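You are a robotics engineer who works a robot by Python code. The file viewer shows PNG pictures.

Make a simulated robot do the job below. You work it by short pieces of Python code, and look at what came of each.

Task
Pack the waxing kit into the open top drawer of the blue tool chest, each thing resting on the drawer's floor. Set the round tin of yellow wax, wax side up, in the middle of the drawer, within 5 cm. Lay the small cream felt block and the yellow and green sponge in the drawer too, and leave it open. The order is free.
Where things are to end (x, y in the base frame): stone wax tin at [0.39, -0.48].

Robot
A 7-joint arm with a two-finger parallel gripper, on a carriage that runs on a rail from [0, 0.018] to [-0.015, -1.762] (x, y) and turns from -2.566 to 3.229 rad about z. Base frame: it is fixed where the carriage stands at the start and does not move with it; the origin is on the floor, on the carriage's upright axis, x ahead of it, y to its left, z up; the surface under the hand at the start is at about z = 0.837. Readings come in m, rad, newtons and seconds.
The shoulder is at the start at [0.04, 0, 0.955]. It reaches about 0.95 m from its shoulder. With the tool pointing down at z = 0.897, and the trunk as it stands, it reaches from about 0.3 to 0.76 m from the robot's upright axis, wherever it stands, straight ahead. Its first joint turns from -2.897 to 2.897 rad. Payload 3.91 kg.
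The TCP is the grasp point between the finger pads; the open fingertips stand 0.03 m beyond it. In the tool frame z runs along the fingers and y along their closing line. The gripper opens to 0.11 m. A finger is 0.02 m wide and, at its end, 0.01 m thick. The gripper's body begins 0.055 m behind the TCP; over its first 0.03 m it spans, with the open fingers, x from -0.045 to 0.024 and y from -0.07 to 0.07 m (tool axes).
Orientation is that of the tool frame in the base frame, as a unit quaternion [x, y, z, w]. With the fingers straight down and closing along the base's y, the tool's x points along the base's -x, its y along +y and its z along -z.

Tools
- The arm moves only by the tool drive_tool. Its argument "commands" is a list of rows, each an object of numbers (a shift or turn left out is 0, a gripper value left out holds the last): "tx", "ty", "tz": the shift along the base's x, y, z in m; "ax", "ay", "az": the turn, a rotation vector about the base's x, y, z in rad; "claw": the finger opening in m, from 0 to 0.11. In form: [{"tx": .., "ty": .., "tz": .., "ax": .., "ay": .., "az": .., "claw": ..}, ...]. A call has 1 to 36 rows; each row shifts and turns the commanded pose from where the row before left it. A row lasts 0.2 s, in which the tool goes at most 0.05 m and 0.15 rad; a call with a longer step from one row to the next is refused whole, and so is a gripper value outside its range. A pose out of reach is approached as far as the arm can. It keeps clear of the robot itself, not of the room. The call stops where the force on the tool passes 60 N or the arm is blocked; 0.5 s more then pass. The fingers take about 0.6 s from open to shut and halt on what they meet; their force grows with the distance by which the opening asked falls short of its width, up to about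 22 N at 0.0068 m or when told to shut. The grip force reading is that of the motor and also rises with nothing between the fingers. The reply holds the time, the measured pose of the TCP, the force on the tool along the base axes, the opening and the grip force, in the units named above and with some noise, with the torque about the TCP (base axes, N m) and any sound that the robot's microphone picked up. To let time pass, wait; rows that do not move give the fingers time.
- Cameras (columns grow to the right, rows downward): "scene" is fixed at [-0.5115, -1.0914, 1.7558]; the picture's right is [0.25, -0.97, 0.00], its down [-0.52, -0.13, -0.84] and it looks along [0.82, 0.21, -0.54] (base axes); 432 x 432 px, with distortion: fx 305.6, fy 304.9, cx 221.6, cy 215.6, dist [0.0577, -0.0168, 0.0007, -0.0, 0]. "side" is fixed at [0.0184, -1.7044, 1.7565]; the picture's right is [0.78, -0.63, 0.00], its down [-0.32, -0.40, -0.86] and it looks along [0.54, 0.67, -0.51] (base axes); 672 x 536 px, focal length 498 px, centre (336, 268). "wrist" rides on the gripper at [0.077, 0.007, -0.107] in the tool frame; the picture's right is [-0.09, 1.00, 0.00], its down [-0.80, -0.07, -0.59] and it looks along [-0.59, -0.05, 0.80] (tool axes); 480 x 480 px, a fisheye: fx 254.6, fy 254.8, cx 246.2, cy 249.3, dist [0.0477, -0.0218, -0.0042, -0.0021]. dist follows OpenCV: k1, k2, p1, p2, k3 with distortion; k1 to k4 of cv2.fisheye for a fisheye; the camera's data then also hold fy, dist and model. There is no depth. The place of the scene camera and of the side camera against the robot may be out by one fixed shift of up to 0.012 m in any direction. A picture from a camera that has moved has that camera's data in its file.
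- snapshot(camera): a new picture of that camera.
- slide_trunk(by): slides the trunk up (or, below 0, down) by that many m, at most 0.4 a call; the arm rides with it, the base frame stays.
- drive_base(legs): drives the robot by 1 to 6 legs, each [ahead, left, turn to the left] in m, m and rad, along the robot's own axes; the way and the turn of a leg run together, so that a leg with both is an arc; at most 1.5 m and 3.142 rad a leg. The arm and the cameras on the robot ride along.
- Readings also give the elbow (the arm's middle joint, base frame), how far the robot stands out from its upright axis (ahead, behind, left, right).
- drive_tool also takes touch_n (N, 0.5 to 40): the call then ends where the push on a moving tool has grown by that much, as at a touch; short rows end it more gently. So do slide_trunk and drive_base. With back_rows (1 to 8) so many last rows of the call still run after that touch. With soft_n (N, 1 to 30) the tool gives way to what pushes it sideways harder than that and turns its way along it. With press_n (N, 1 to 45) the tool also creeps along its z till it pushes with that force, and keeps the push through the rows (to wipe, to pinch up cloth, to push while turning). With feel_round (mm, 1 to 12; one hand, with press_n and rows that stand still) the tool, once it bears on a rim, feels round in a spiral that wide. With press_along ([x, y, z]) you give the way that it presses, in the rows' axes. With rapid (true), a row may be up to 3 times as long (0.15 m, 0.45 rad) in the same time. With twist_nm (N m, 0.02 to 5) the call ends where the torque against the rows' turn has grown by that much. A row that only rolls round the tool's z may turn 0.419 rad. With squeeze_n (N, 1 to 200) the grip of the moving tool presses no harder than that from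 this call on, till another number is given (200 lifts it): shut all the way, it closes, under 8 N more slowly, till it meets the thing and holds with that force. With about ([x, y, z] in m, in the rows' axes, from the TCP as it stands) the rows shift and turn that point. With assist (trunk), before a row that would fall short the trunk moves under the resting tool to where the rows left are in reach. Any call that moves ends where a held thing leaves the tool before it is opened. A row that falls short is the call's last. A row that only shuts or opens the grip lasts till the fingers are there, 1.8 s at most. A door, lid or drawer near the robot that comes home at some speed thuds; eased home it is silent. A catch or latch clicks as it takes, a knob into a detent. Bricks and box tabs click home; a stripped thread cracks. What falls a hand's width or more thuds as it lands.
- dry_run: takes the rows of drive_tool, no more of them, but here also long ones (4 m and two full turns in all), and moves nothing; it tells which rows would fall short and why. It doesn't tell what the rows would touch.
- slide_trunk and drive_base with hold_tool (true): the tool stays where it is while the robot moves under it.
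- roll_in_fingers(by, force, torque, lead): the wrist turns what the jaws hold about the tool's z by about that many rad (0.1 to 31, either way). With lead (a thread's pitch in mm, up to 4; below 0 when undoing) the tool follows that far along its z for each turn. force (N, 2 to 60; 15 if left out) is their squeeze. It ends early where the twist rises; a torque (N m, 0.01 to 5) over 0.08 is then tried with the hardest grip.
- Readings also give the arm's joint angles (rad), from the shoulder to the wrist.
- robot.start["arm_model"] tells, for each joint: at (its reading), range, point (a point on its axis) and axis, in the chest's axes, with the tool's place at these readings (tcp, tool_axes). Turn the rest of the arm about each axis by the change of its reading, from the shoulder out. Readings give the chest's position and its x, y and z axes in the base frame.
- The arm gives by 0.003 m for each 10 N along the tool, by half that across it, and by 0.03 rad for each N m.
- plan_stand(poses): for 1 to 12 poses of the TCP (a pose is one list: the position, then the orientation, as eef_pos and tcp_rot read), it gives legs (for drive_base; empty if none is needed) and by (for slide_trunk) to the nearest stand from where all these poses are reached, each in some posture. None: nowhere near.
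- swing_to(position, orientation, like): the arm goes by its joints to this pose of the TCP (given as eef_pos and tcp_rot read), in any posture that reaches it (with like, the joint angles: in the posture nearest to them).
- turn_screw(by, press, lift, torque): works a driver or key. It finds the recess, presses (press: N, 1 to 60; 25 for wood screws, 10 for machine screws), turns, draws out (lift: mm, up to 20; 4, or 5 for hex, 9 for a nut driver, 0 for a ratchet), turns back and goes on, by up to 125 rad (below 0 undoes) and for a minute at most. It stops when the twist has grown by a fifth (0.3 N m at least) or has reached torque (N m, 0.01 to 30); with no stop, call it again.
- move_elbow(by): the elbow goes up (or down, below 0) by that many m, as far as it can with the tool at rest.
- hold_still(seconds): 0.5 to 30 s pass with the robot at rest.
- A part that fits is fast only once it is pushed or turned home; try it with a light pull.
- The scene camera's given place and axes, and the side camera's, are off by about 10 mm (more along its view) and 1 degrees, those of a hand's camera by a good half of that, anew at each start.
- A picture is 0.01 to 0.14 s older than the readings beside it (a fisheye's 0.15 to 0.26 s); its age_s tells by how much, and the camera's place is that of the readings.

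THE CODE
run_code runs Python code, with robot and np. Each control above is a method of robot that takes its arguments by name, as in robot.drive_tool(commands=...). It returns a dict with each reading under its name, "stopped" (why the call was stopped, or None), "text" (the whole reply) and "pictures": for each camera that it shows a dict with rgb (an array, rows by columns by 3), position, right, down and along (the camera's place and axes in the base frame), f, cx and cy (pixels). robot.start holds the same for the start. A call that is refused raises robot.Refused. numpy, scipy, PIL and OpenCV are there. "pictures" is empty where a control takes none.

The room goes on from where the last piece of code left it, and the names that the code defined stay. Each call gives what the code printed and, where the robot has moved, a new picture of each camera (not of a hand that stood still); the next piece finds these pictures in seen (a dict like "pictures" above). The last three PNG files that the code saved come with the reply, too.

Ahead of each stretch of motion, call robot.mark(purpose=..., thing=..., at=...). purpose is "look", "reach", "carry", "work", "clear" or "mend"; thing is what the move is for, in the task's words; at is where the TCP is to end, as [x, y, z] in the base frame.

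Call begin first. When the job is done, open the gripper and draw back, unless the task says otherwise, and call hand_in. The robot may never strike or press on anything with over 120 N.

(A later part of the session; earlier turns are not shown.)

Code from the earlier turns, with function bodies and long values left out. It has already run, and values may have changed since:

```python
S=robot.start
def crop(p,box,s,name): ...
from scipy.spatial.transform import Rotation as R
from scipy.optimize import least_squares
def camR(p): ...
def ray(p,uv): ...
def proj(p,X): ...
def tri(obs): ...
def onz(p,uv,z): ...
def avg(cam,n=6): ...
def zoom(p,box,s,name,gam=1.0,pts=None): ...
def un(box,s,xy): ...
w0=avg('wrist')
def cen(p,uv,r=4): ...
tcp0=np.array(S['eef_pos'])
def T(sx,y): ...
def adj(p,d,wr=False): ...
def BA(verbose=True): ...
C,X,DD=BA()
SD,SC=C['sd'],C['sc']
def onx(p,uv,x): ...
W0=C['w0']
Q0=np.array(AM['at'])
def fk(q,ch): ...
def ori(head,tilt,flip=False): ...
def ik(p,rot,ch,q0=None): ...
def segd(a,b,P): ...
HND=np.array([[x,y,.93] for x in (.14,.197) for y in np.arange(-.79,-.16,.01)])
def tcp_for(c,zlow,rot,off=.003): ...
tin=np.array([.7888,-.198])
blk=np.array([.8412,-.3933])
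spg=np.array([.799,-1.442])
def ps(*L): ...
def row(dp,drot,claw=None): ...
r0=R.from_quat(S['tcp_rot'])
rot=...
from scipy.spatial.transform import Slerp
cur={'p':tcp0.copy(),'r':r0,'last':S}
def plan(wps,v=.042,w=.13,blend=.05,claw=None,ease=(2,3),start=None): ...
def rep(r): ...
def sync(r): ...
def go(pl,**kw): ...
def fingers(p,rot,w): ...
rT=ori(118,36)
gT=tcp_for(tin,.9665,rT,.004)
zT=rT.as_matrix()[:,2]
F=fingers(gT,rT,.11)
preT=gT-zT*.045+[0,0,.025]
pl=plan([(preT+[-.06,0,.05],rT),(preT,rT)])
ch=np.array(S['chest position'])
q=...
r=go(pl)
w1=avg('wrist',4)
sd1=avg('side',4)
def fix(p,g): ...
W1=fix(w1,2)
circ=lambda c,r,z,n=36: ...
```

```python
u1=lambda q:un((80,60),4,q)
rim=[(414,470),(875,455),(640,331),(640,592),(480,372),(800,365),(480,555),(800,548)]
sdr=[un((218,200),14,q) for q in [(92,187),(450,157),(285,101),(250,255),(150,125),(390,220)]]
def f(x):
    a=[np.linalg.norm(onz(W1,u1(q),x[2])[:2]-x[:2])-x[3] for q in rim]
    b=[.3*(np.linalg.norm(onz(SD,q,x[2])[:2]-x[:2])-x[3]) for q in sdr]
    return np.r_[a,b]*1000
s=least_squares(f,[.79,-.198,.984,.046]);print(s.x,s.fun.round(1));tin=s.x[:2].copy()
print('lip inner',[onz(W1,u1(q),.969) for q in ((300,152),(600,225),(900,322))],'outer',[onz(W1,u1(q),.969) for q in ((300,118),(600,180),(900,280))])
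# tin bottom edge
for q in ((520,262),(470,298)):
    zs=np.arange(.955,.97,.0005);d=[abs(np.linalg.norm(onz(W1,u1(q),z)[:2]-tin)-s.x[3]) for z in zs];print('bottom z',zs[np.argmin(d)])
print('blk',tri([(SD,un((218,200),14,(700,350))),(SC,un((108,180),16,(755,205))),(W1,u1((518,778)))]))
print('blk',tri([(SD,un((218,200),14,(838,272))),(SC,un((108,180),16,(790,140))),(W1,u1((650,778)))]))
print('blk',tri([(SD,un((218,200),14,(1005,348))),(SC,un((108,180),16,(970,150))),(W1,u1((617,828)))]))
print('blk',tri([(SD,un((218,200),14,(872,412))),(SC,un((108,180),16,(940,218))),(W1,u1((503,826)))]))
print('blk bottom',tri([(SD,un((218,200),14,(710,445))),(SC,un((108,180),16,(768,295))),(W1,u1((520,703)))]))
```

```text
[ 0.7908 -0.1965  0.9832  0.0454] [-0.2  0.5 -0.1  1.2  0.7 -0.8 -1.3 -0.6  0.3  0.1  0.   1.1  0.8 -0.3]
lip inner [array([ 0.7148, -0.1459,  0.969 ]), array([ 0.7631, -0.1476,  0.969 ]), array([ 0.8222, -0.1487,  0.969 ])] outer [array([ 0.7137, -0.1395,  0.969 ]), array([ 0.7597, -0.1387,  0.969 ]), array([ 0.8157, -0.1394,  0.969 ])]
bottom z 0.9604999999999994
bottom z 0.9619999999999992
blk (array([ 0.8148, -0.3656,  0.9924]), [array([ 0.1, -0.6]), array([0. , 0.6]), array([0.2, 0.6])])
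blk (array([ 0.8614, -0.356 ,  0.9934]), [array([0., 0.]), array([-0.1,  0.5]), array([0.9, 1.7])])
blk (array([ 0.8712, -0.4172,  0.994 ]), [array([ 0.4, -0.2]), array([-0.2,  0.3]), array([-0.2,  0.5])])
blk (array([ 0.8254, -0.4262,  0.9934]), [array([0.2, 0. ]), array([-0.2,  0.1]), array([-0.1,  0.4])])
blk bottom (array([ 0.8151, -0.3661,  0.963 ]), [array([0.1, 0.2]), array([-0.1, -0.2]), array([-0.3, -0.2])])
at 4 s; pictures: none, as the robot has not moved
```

```python
gT=tcp_for(tin,.9655,rT,.003)
robot.mark(purpose='reach',thing='round tin of yellow wax',at=gT.round(3).tolist())
r=go(plan([(gT,rT)],v=.025,ease=(1,2)))
if not r['stopped']:
    r=robot.drive_tool(commands=[{'claw':0.07}]);rep(r)
zoom(fix(avg('side',3),1),(170,130,310,260),7,'b.png',.7)
```

```text
{'stopped': None, 'clock': 5.2, 'eef_pos': [0.7848, -0.1841, 0.9951], 'ft_force': [0.6, 0.9, 0.1], 'wrist_torque': [0.01, 0.01, -0.01], 'width': 0.1099, 'finger_force': 0.0, 'joint angles': [0.035, 0.955, -0.227, 0.686, -0.342, 1.15, 1.033], 'elbow': [0.371, -0.0223, 1.1436], 'robot x, y, heading': [-0.0009, -0.0002, 0.002], 'trunk travel left (down, up)': [-0.4, 0.19]}
["joints allow a turn about the tool's z of: [2.094, -4.189]"]
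err [ 0.0008 -0.0006 -0.0005] [ 0.005 -0.     0.001]
{'stopped': None, 'clock': 5.8, 'eef_pos': [0.7848, -0.1841, 0.9951], 'ft_force': [-0.5, -0.5, 0.0], 'wrist_torque': [0.01, -0.04, 0.01], 'width': 0.0703, 'finger_force': 0.0, 'joint angles': [0.035, 0.955, -0.227, 0.686, -0.342, 1.15, 1.033], 'elbow': [0.371, -0.0223, 1.1436], 'robot x, y, heading': [-0.0009, -0.0002, 0.002], 'trunk travel left (down, up)': [-0.4, 0.19]}
['mean force: [-0.21, -0.14, -0.17]', "joints allow a turn about the tool's z of: [2.094, -4.189]"]
at 6 s; pictures: scene, wrist, side, b.png
```

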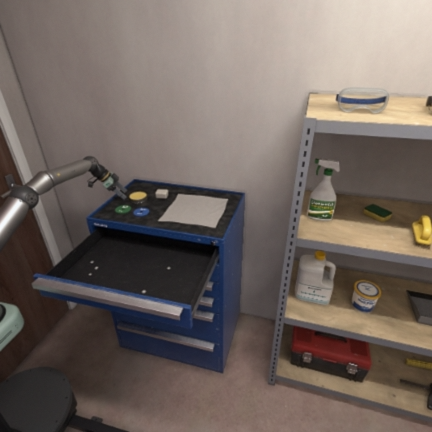

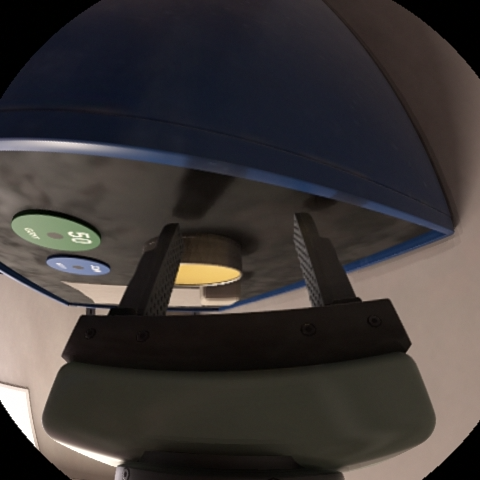

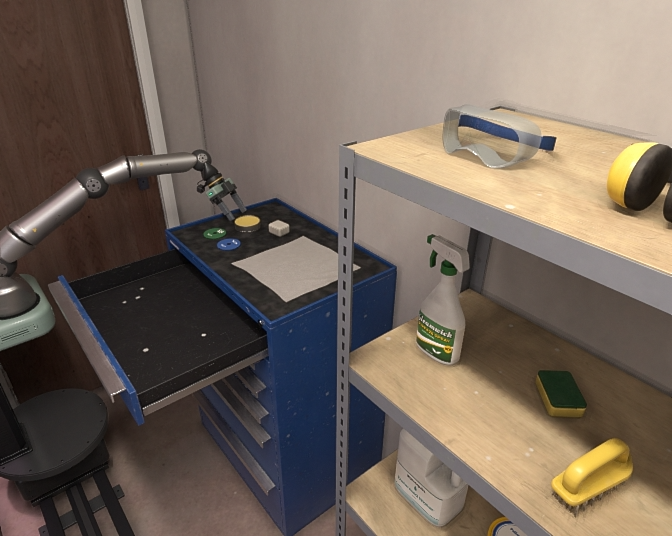

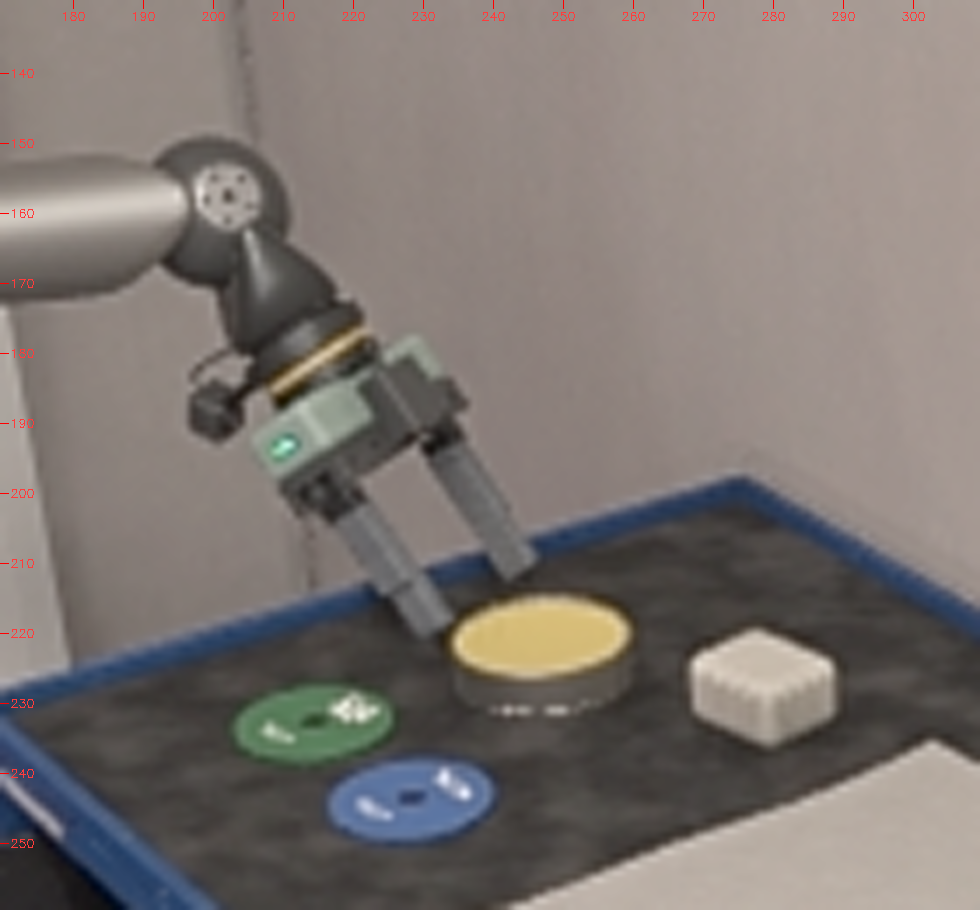

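```python
W2=fix(avg('wrist',5),2);SD2=fix(avg('side',6),1);SC2=fix(avg('scene',6),0)
def yel(p,box):
    a=p['rgb'][box[1]:box[3],box[0]:box[2]].astype(float);m=np.clip((a[...,0]+a[...,1])/2-a[...,2]-35,0,None);m=np.minimum(m/np.percentile(m[m>0],60),1)
    yy,xx=np.mgrid[box[1]:box[3],box[0]:box[2]];return ((m*xx).sum()/m.sum(),(m*yy).sum()/m.sum())
print('old',tri([(SD,yel(SD,(220,204,254,222))),(SC,yel(SC,(112,185,136,200)))]))
Xn,e=tri([(SD2,yel(SD2,(230,210,263,230))),(SC2,yel(SC2,(126,188,150,203)))]);print('new',Xn,e)
pn=np.array(r['eef_pos']);rn=R.from_quat(r['tcp_rot'])
zoom(W2,(110,180,350,330),6,'a.png',.55,proj(W2,np.vstack([circ(Xn,.0454,.9832),fingers(pn,rn,.0703)[::2]])))
zoom(SD2,(205,180,295,250),12,'b.png',.6,proj(SD2,np.vstack([circ(tin,.0454,.9832),fingers(pn,rn,.0703)[::2]])))
zoom(w0,(100,200,180,300),10,'c.png',.55)
```

```text
old (array([ 0.7903, -0.1961,  0.9831]), [array([-0., -0.]), array([0., 0.])])
new [ 0.7817 -0.2806  0.983 ] [array([-0. , -0.1]), array([0., 0.])]
at 6 s; pictures: a.png, b.png, c.png
```

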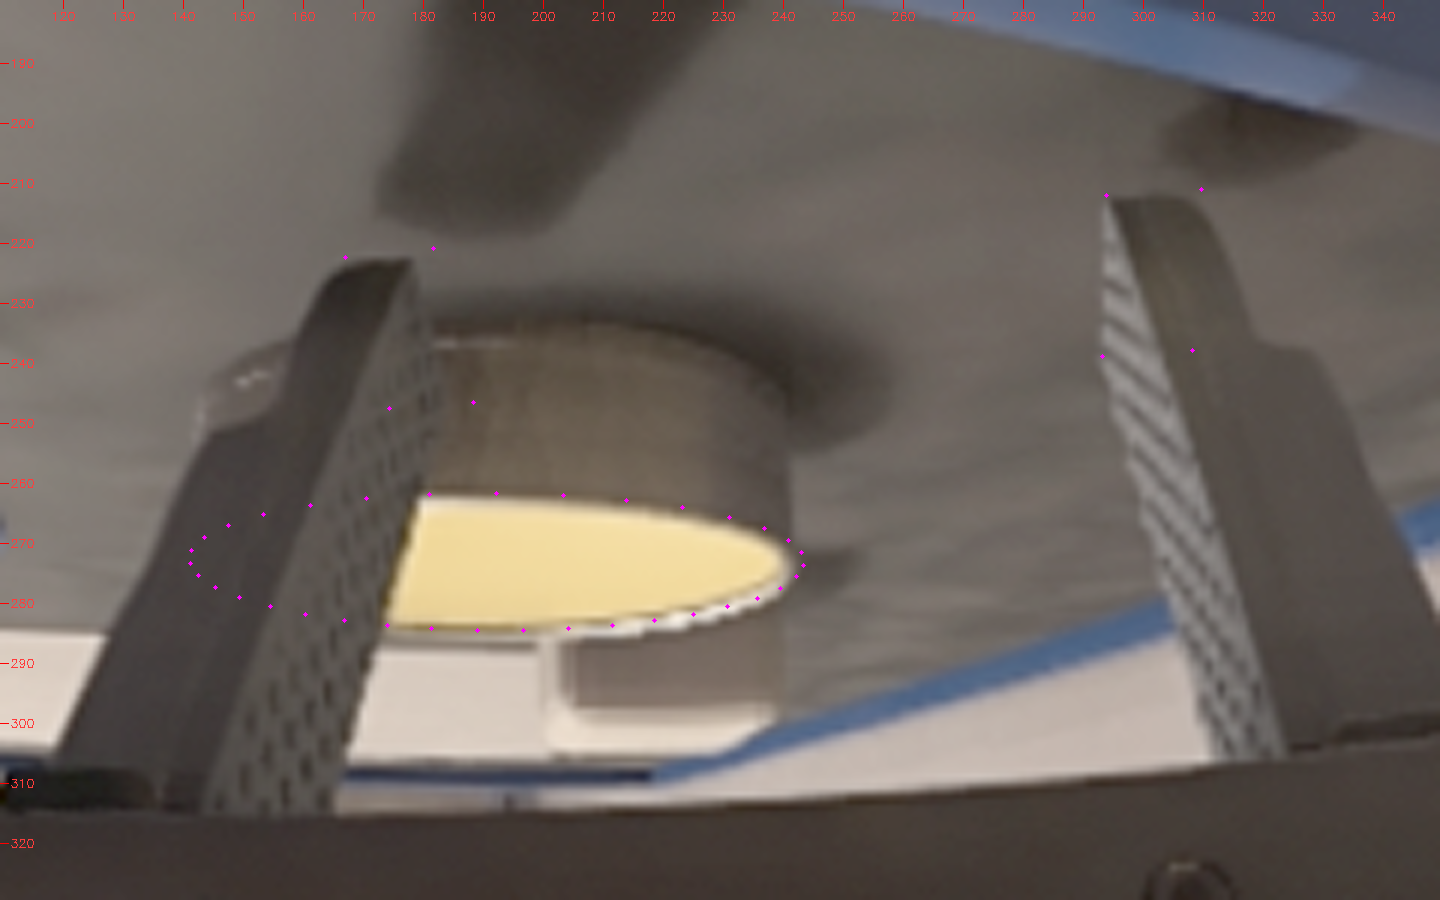

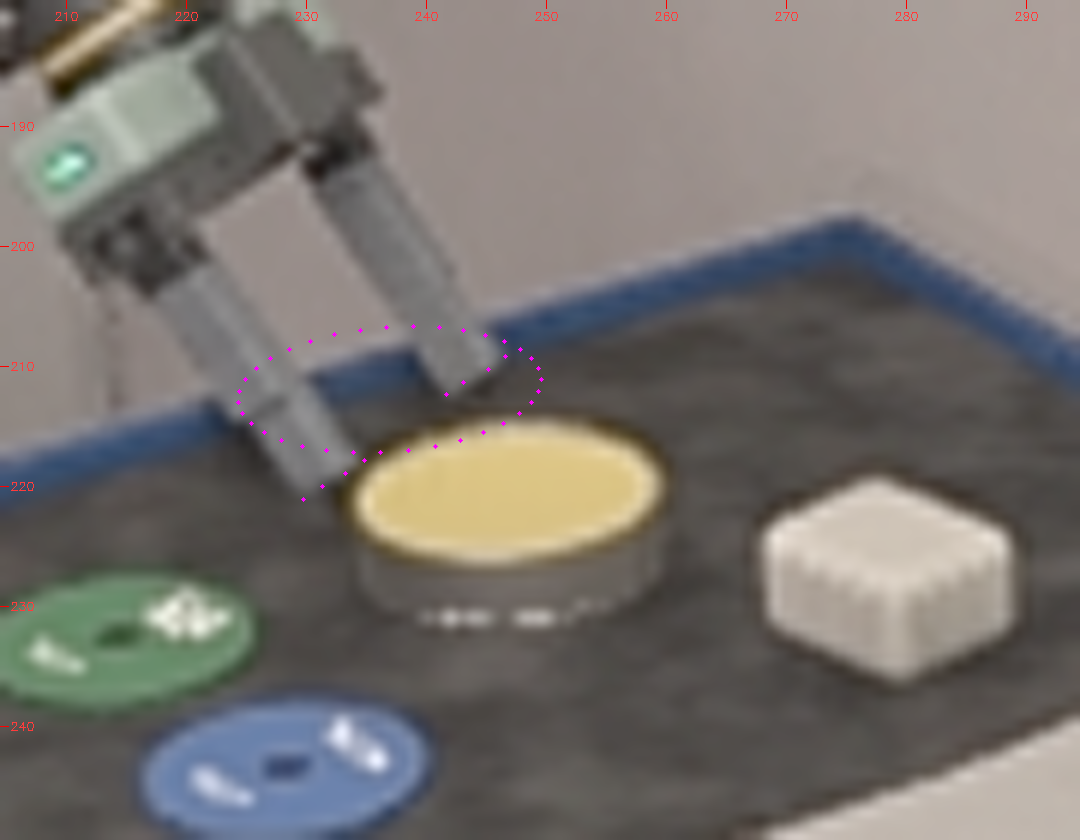

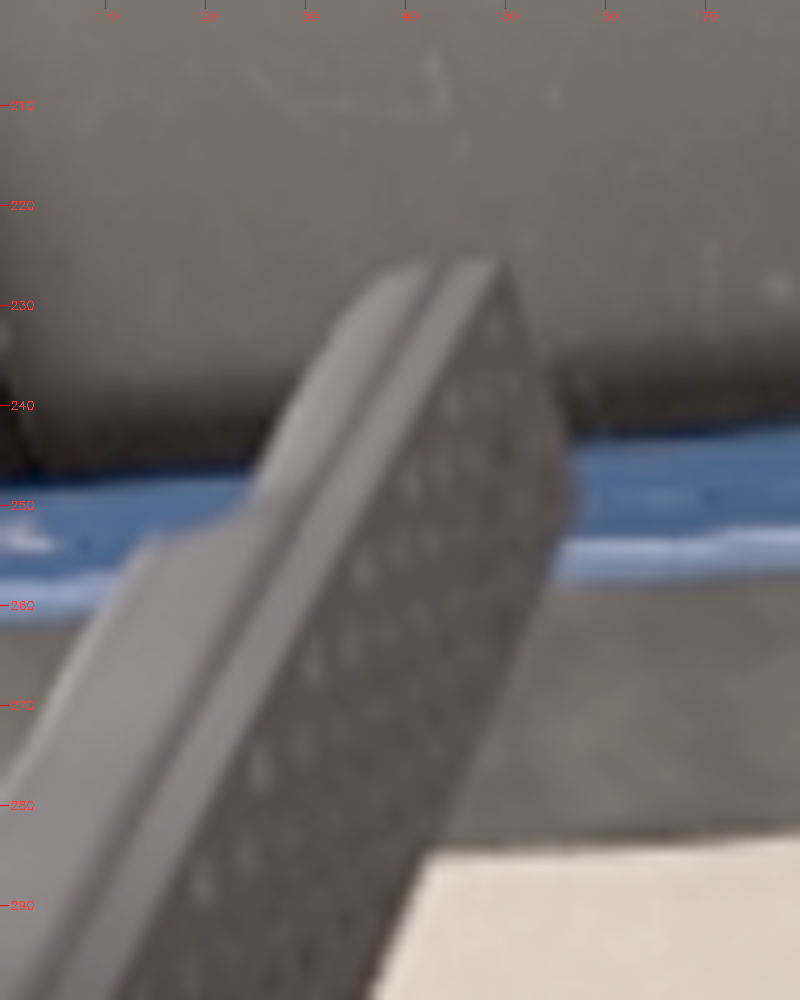

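```python
tin=Xn[:2].copy()
rH=ori(178,22);pH=np.array([.738,-.268,1.055])
robot.mark(purpose='mend',thing='round tin of yellow wax',at=pH.tolist())
r=robot.slide_trunk(by=.06);rep(r);sync(r)
pl=plan([(pH,rH)],claw=.11,w=.14,ease=(1,2))
d=robot.dry_run(commands=pl[0])['text'];print(len(pl[0]),d)
if d.startswith('every'): r=go(pl)
```

```text
{'stopped': None, 'clock': 7.0, 'eef_pos': [0.7839, -0.1837, 1.0542], 'ft_force': [0.3, -0.1, -0.3], 'wrist_torque': [0.01, 0.01, 0.0], 'width': 0.0703, 'finger_force': 0.1, 'joint angles': [0.038, 0.953, -0.218, 0.686, -0.351, 1.152, 1.037], 'elbow': [0.3685, -0.0205, 1.2016], 'robot x, y, heading': [-0.0009, -0.0002, 0.002], 'trunk travel left (down, up)': [-0.46, 0.13]}
10 every row is in reach
{'stopped': None, 'clock': 9.4, 'eef_pos': [0.738, -0.2669, 1.0556], 'ft_force': [0.1, -0.8, -0.2], 'wrist_torque': [-0.01, 0.01, 0.01], 'width': 0.1097, 'finger_force': 0.1, 'joint angles': [0.52, 0.869, 0.293, 0.792, -0.105, 1.131, -0.311], 'elbow': [0.314, -0.1471, 1.2327], 'robot x, y, heading': [-0.0009, -0.0002, 0.002], 'trunk travel left (down, up)': [-0.46, 0.13]}
["joints allow a turn about the tool's z of: [3.491, -2.967]"]
err [0.     0.0011 0.0006] [ 0.002 -0.007  0.003]
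at 9 s; pictures: scene, wrist, side
```

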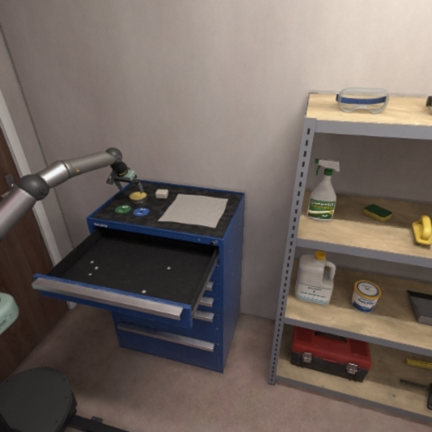

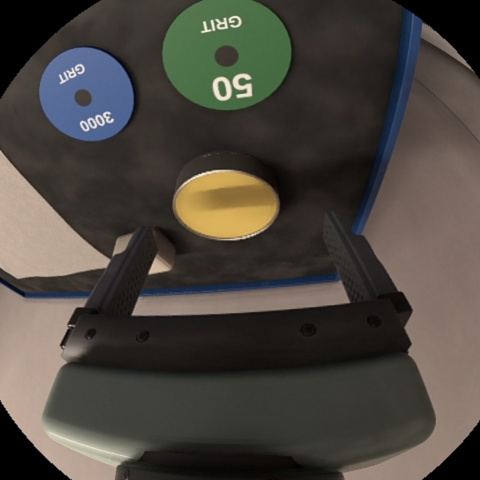

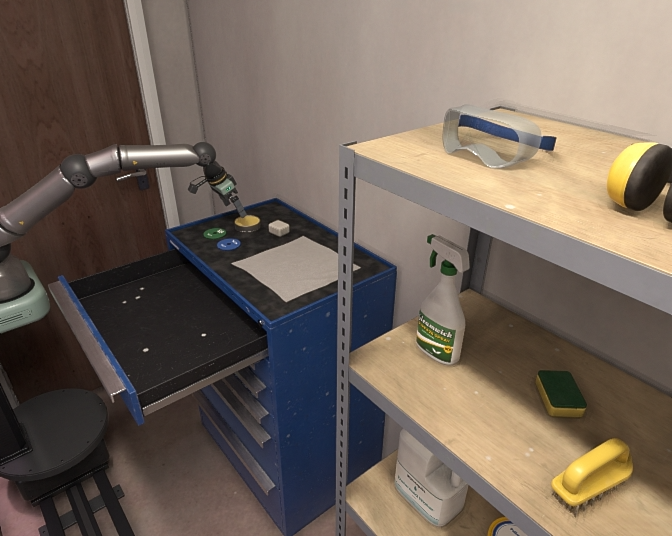

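```python
robot.mark(purpose='mend',thing='round tin of yellow wax',at=pH.tolist())
r=robot.drive_base(legs=[[-0.003,-0.33,0]],hold_tool=True);rep(r);sync(r)
W3=fix(avg('wrist',5),2)
zoom(W3,(80,110,380,310),4,'a.png',.6,proj(W3,np.vstack([circ(tin,.0454,.9832),circ(tin,.0454,.961)[10:26],fingers(cur['p'],cur['r'],.11)[::2]])))
```

```text
{'stopped': None, 'clock': 16.6, 'eef_pos': [0.7365, -0.2685, 1.0571], 'ft_force': [-0.8, 0.6, -0.2], 'wrist_torque': [0.02, -0.01, -0.02], 'width': 0.1097, 'finger_force': 0.2, 'joint angles': [0.021, 0.684, 0.229, 1.114, -0.248, 0.984, 0.262], 'elbow': [0.3055, -0.3282, 1.2864], 'robot x, y, heading': [-0.0065, -0.3316, 0.001], 'trunk travel left (down, up)': [-0.46, 0.13]}
at 17 s; pictures: scene, wrist, side, a.png
```

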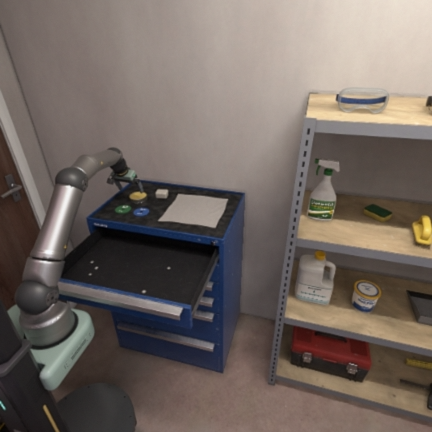

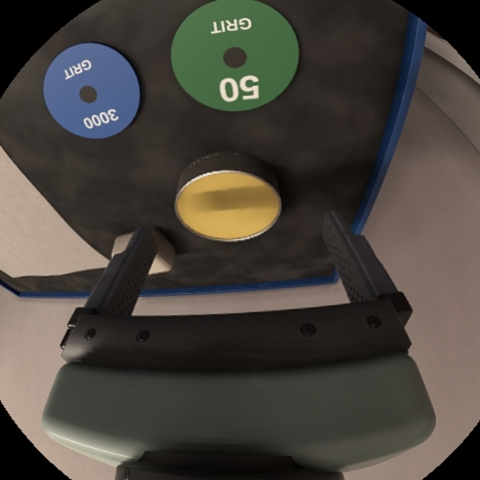

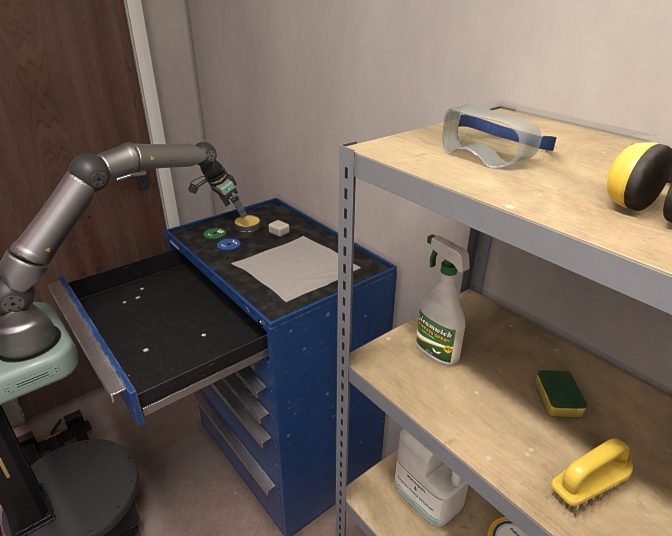

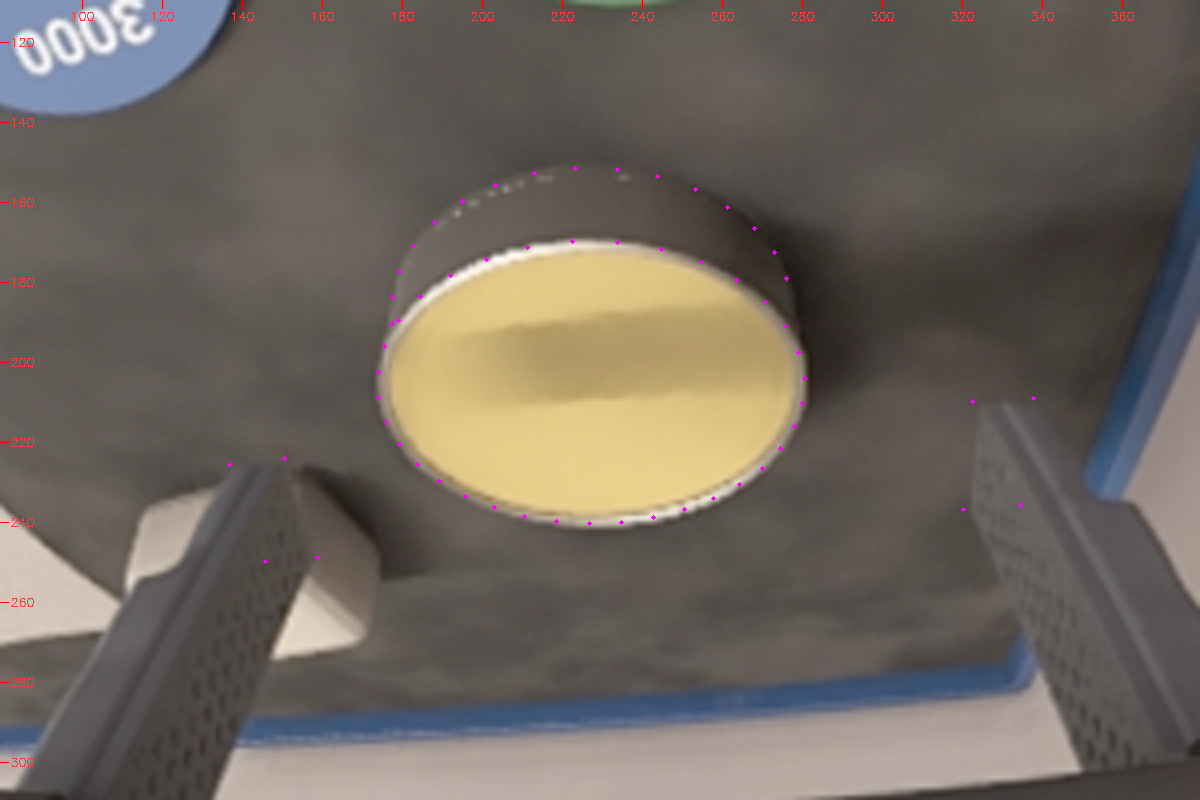

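```python
rT=ori(182,11);gT=tcp_for(tin,.9635,rT,.001);print(gT)
pl=plan([(gT+[-.008,0,.04],ori(181,15)),(gT,rT)],v=.025,blend=.02,ease=(1,2))
d=robot.dry_run(commands=pl[0])['text'];print(len(pl[0]),d)
ch=np.array(r['chest position']);print(ik(gT,rT,ch))
if d.startswith('every'):
    robot.mark(purpose='mend',thing='round tin of yellow wax',at=gT.round(3).tolist())
    r=go(pl,touch_n=None) if False else go(pl)
    W4=fix(avg('wrist',4),2);pn=np.array(r['eef_pos']);rn=R.from_quat(r['tcp_rot'])
    zoom(W4,(100,150,380,330),5,'a.png',.6,proj(W4,np.vstack([circ(tin,.0454,.9832),fingers(pn,rn,.11)[::2]])))
    zoom(fix(avg('side',4),1),(205,170,295,250),11,'b.png',.6)
```

```text
[ 0.777  -0.2808  0.9949]
5 every row is in reach
(array([-0.0731,  1.0055,  0.    ,  0.6468, -0.0076,  1.2976,  0.0396]), np.float64(6.305140711594661e-14))
{'stopped': None, 'clock': 18.1, 'eef_pos': [0.7795, -0.2812, 0.9946], 'ft_force': [0.5, 0.0, -0.3], 'wrist_torque': [-0.01, -0.01, 0.01], 'width': 0.1097, 'finger_force': 0.0, 'joint angles': [0.005, 1.018, 0.243, 0.637, -0.229, 1.309, 0.112], 'elbow': [0.3794, -0.3261, 1.1815], 'robot x, y, heading': [-0.0065, -0.3317, 0.001], 'trunk travel left (down, up)': [-0.46, 0.13]}
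["joints allow a turn about the tool's z of: [2.967, -3.142]"]
err [ 0.0025 -0.0004 -0.0003] [ 0.001 -0.004 -0.003]
at 18 s; pictures: scene, wrist, side, a.png, b.png
```

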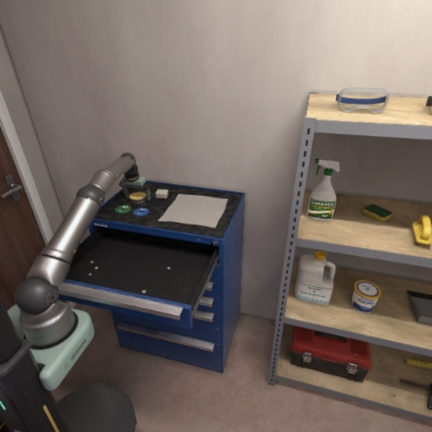

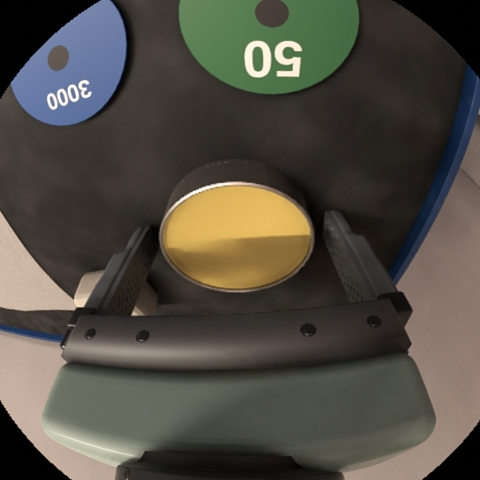

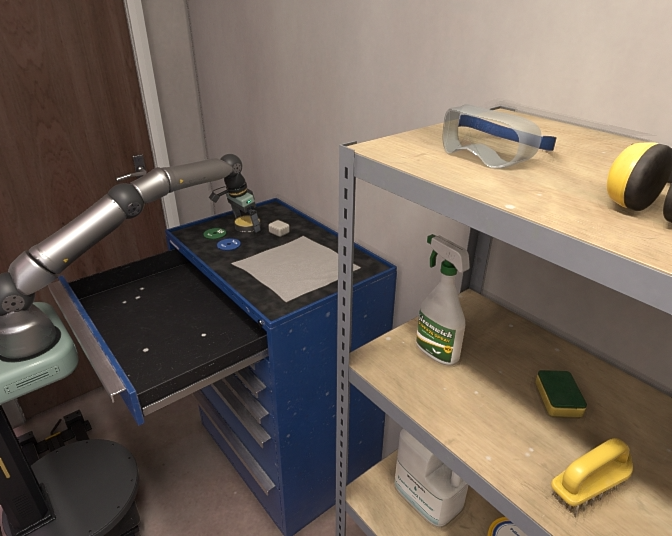

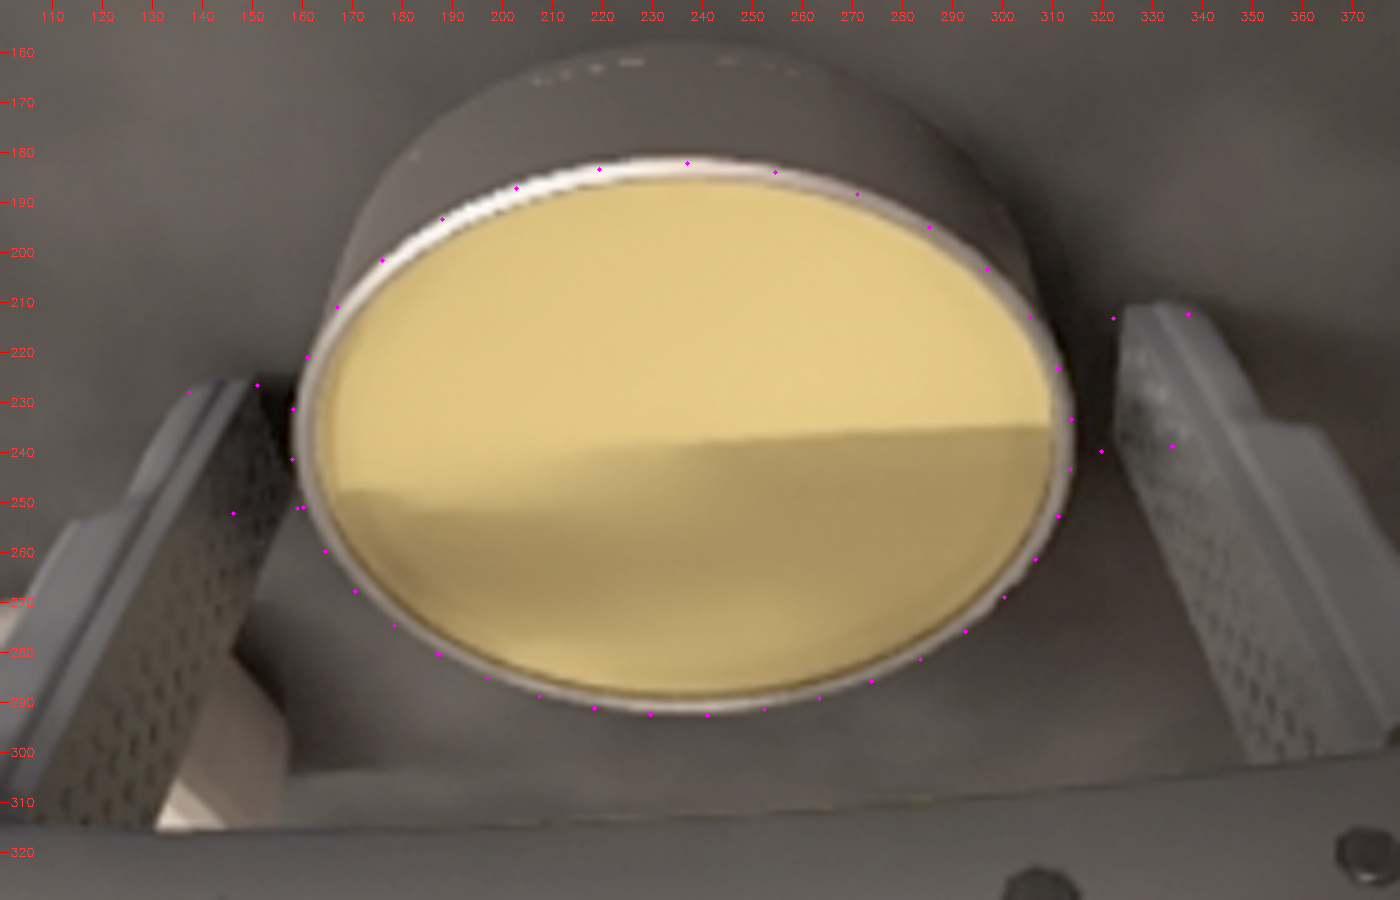

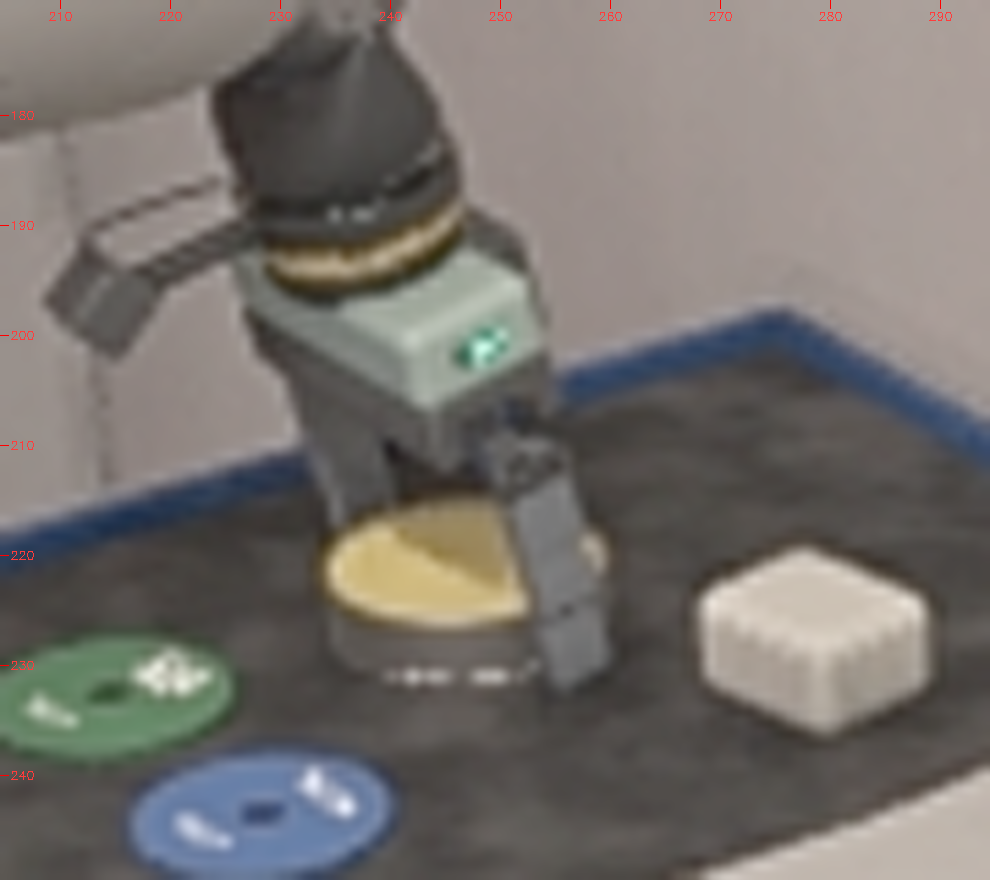

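```python
sync(r)
robot.mark(purpose='mend',thing='round tin of yellow wax',at=gT.round(3).tolist())
r=robot.drive_tool(commands=[{'claw':0.0}],squeeze_n=7);rep(r)
W4=fix(avg('wrist',4),2)
zoom(W4,(100,150,380,330),5,'a.png',.6,proj(W4,circ(tin,.0454,.9832)))
```

```text
{'stopped': None, 'clock': 20.1, 'eef_pos': [0.7794, -0.2813, 0.9944], 'ft_force': [-0.6, -0.2, -0.1], 'wrist_torque': [-0.02, 0.01, -0.04], 'width': 0.0897, 'finger_force': 6.6, 'joint angles': [0.007, 1.018, 0.243, 0.637, -0.227, 1.309, 0.112], 'elbow': [0.3794, -0.3261, 1.1815], 'robot x, y, heading': [-0.0065, -0.3317, 0.001], 'trunk travel left (down, up)': [-0.46, 0.13]}
['mean force: [0.14, 0.06, -0.03]', "joints allow a turn about the tool's z of: [2.967, -3.142]"]
at 20 s; pictures: scene, wrist, side, a.png
```

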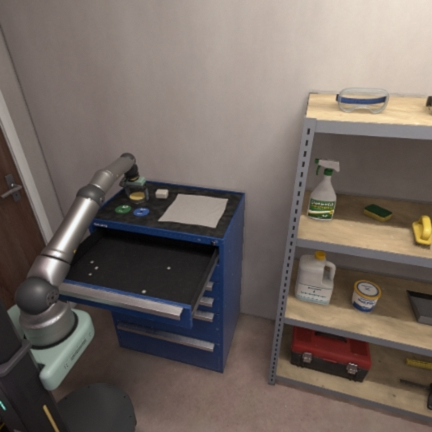

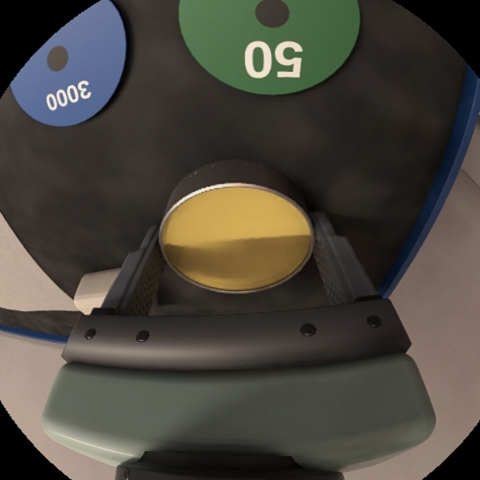

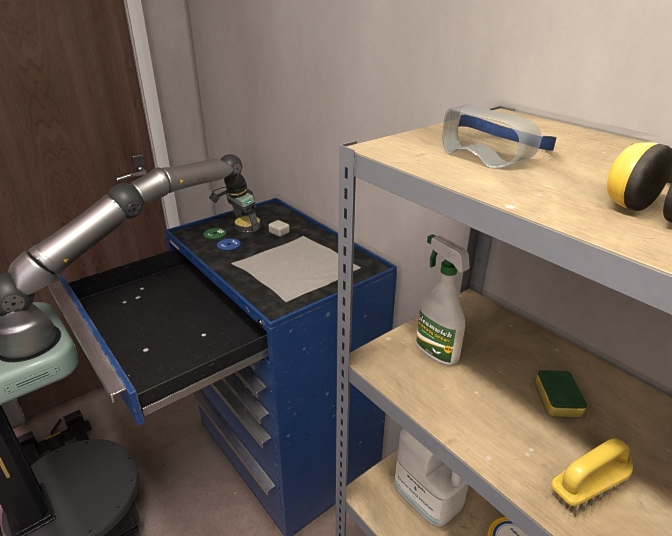

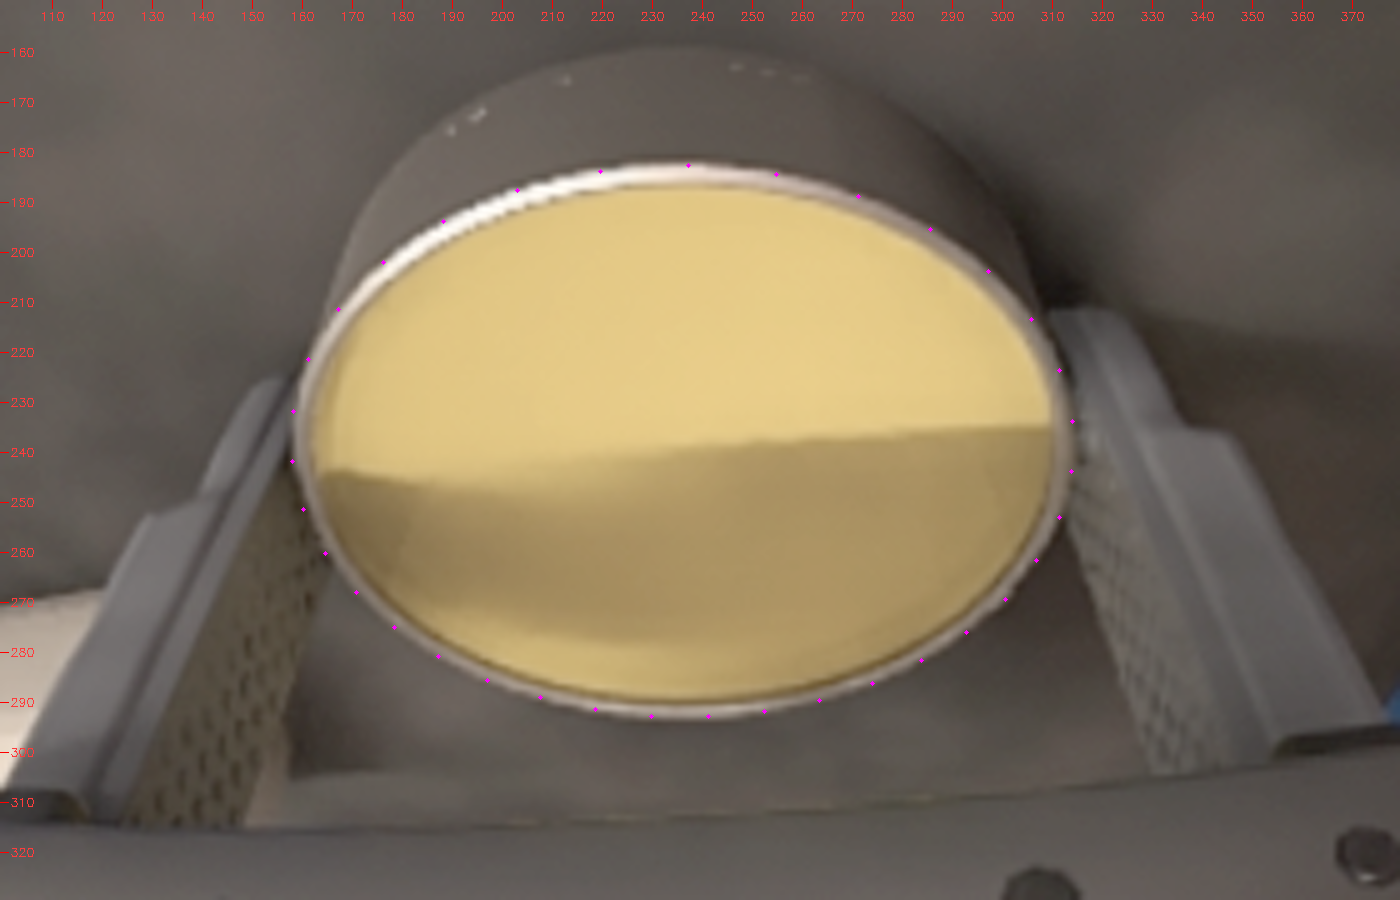

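```python
gT_act=np.array(r['eef_pos']);rT_act=R.from_quat(r['tcp_rot']);tin_in_tool=rT_act.inv().apply(np.r_[tin,.961]-gT_act)
robot.mark(purpose='carry',thing='round tin of yellow wax',at=[.388,-.48,.872])
pl=plan([(cur['p']+[-.003,0,.015],cur['r']),(cur['p']+[-.025,-.008,.04],cur['r'])],v=.02,blend=.01,ease=(1,1))
d=robot.dry_run(commands=pl[0])['text'];print(len(pl[0]),d)
if d.startswith('every'):
    r=go(pl)
    W5=fix(avg('wrist',4),2);pn=np.array(r['eef_pos']);rn=R.from_quat(r['tcp_rot'])
    c=pn+rn.apply(tin_in_tool)
    zoom(W5,(100,150,380,330),5,'a.png',.6,proj(W5,circ(c,.0454,c[2]+.0222)))
    zoom(fix(avg('side',4),1),(195,160,285,240),11,'b.png',.6)
```

```text
4 every row is in reach
{'stopped': None, 'clock': 21.4, 'eef_pos': [0.7543, -0.2878, 1.0354], 'ft_force': [-0.3, 0.3, -0.8], 'wrist_torque': [0.0, -0.01, 0.01], 'width': 0.0897, 'finger_force': 6.7, 'joint angles': [0.031, 0.899, 0.246, 0.752, -0.215, 1.321, 0.112], 'elbow': [0.3591, -0.3291, 1.2237], 'robot x, y, heading': [-0.0065, -0.3317, 0.001], 'trunk travel left (down, up)': [-0.46, 0.13]}
["joints allow a turn about the tool's z of: [3.142, -3.316]"]
err [-0.0002  0.0014  0.0008] [-0.002  0.008  0.002]
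at 21 s; pictures: scene, wrist, side, a.png, b.png
```

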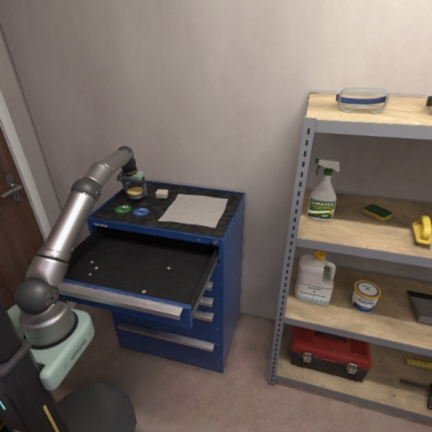

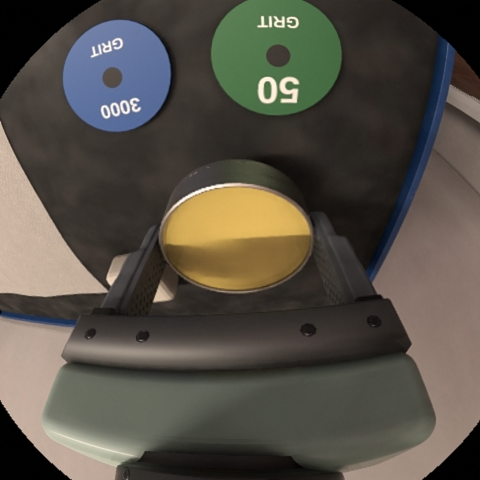

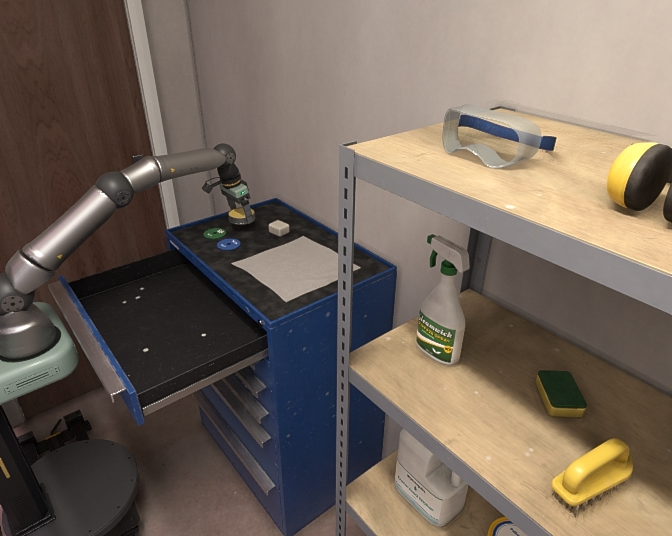

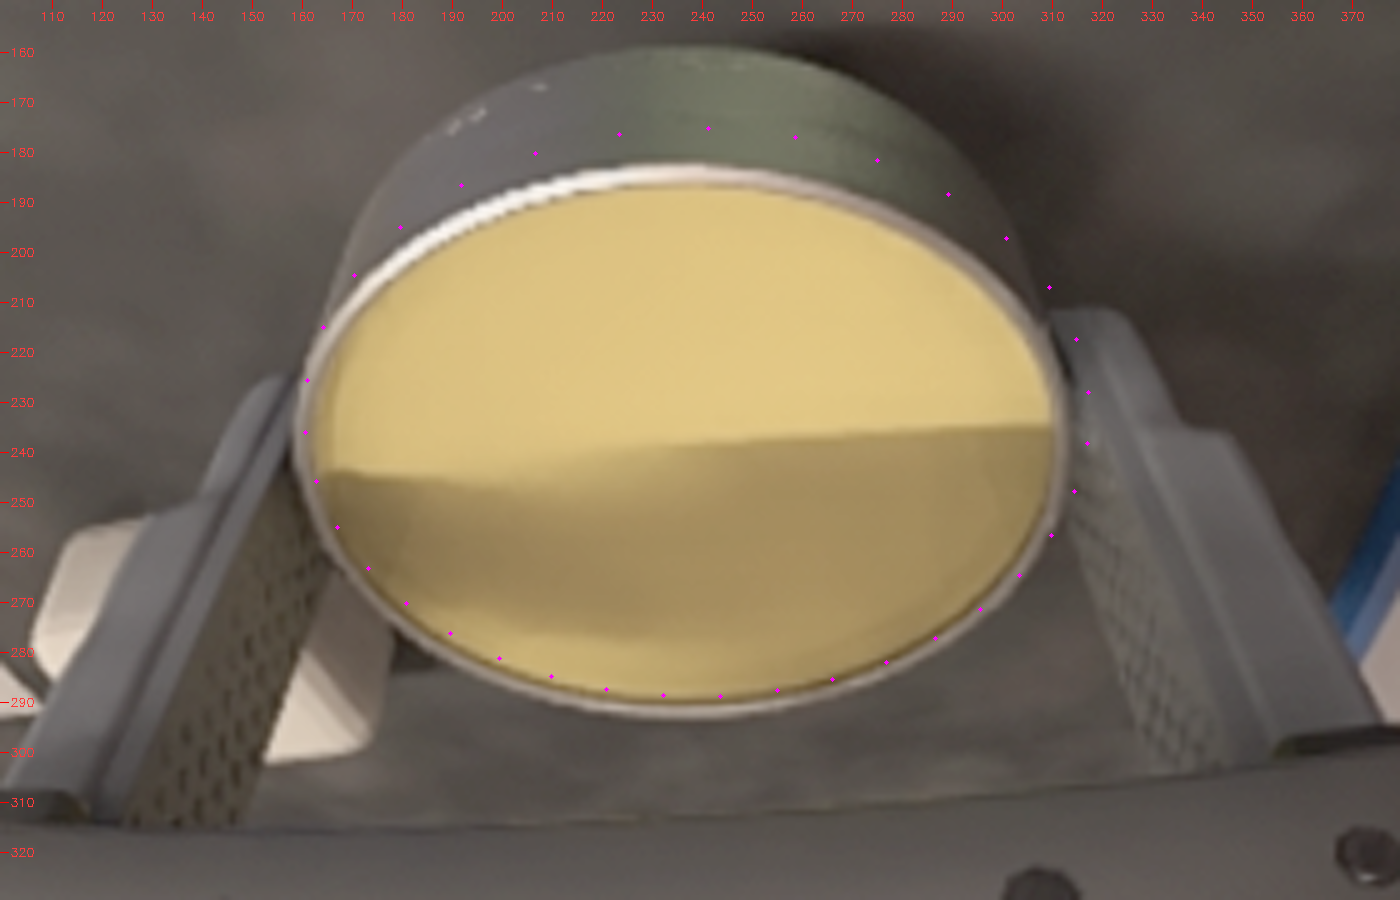

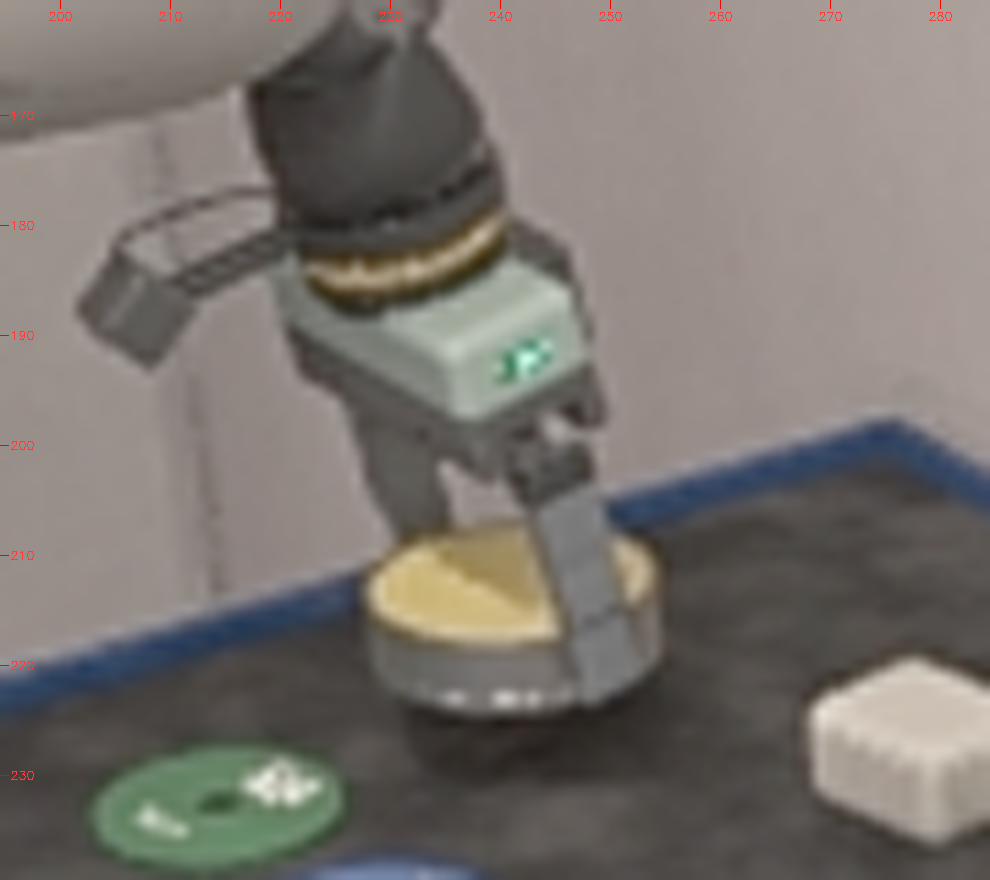

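```python
for i in range(3):
    s_=robot.snapshot(camera='wrist');p=s_['pictures']['wrist'];print([k for k in s_ if k!='pictures'][:5],s_.get('eef_pos'),p['position'],p['along'])
print(pn,rn.inv().apply(p['position']-pn),rn.inv().apply(p['along']))
print(r0.inv().apply(w0['position']-tcp0),r0.inv().apply(w0['along']))
print(r['pictures']['wrist']['position'],r['pictures']['wrist']['along'])
rP=rT_act
pP=np.array([.39,-.48,.8378])-rP.apply(tin_in_tool);print(pP)
pl=plan([(np.array([.44,-.455,1.045]),rP),(pP+[0,0,.06],rP),(pP+[0,0,.010],rP)],v=.04,blend=.07,ease=(2,3))
print(len(pl[0]),robot.dry_run(commands=pl[0])['text'])
print(pl[1].round(3))
```

```text
['stopped', 'text', 'taken'] None [ 0.6594 -0.2849  1.1262] [ 0.7331 -0.0281 -0.6794]
['stopped', 'text', 'taken'] None [ 0.6594 -0.2849  1.1262] [ 0.7331 -0.0281 -0.6794]
['stopped', 'text', 'taken'] None [ 0.6594 -0.2849  1.1262] [ 0.7331 -0.0281 -0.6794]
[ 0.7543 -0.2878  1.0354] [ 0.0761  0.006  -0.1069] [-0.5915 -0.0522  0.8045]
[ 0.0768  0.0075 -0.1045] [-0.5932 -0.0507  0.8034]
Traceback (most recent call last):
  File "code22", line 6, in <module>
    print(r['pictures']['wrist']['position'],r['pictures']['wrist']['along'])
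          ~~~~~~~~~~~~~^^^^^^^^^
KeyError: 'wrist'
at 21 s; pictures: none, as the robot has not moved
```

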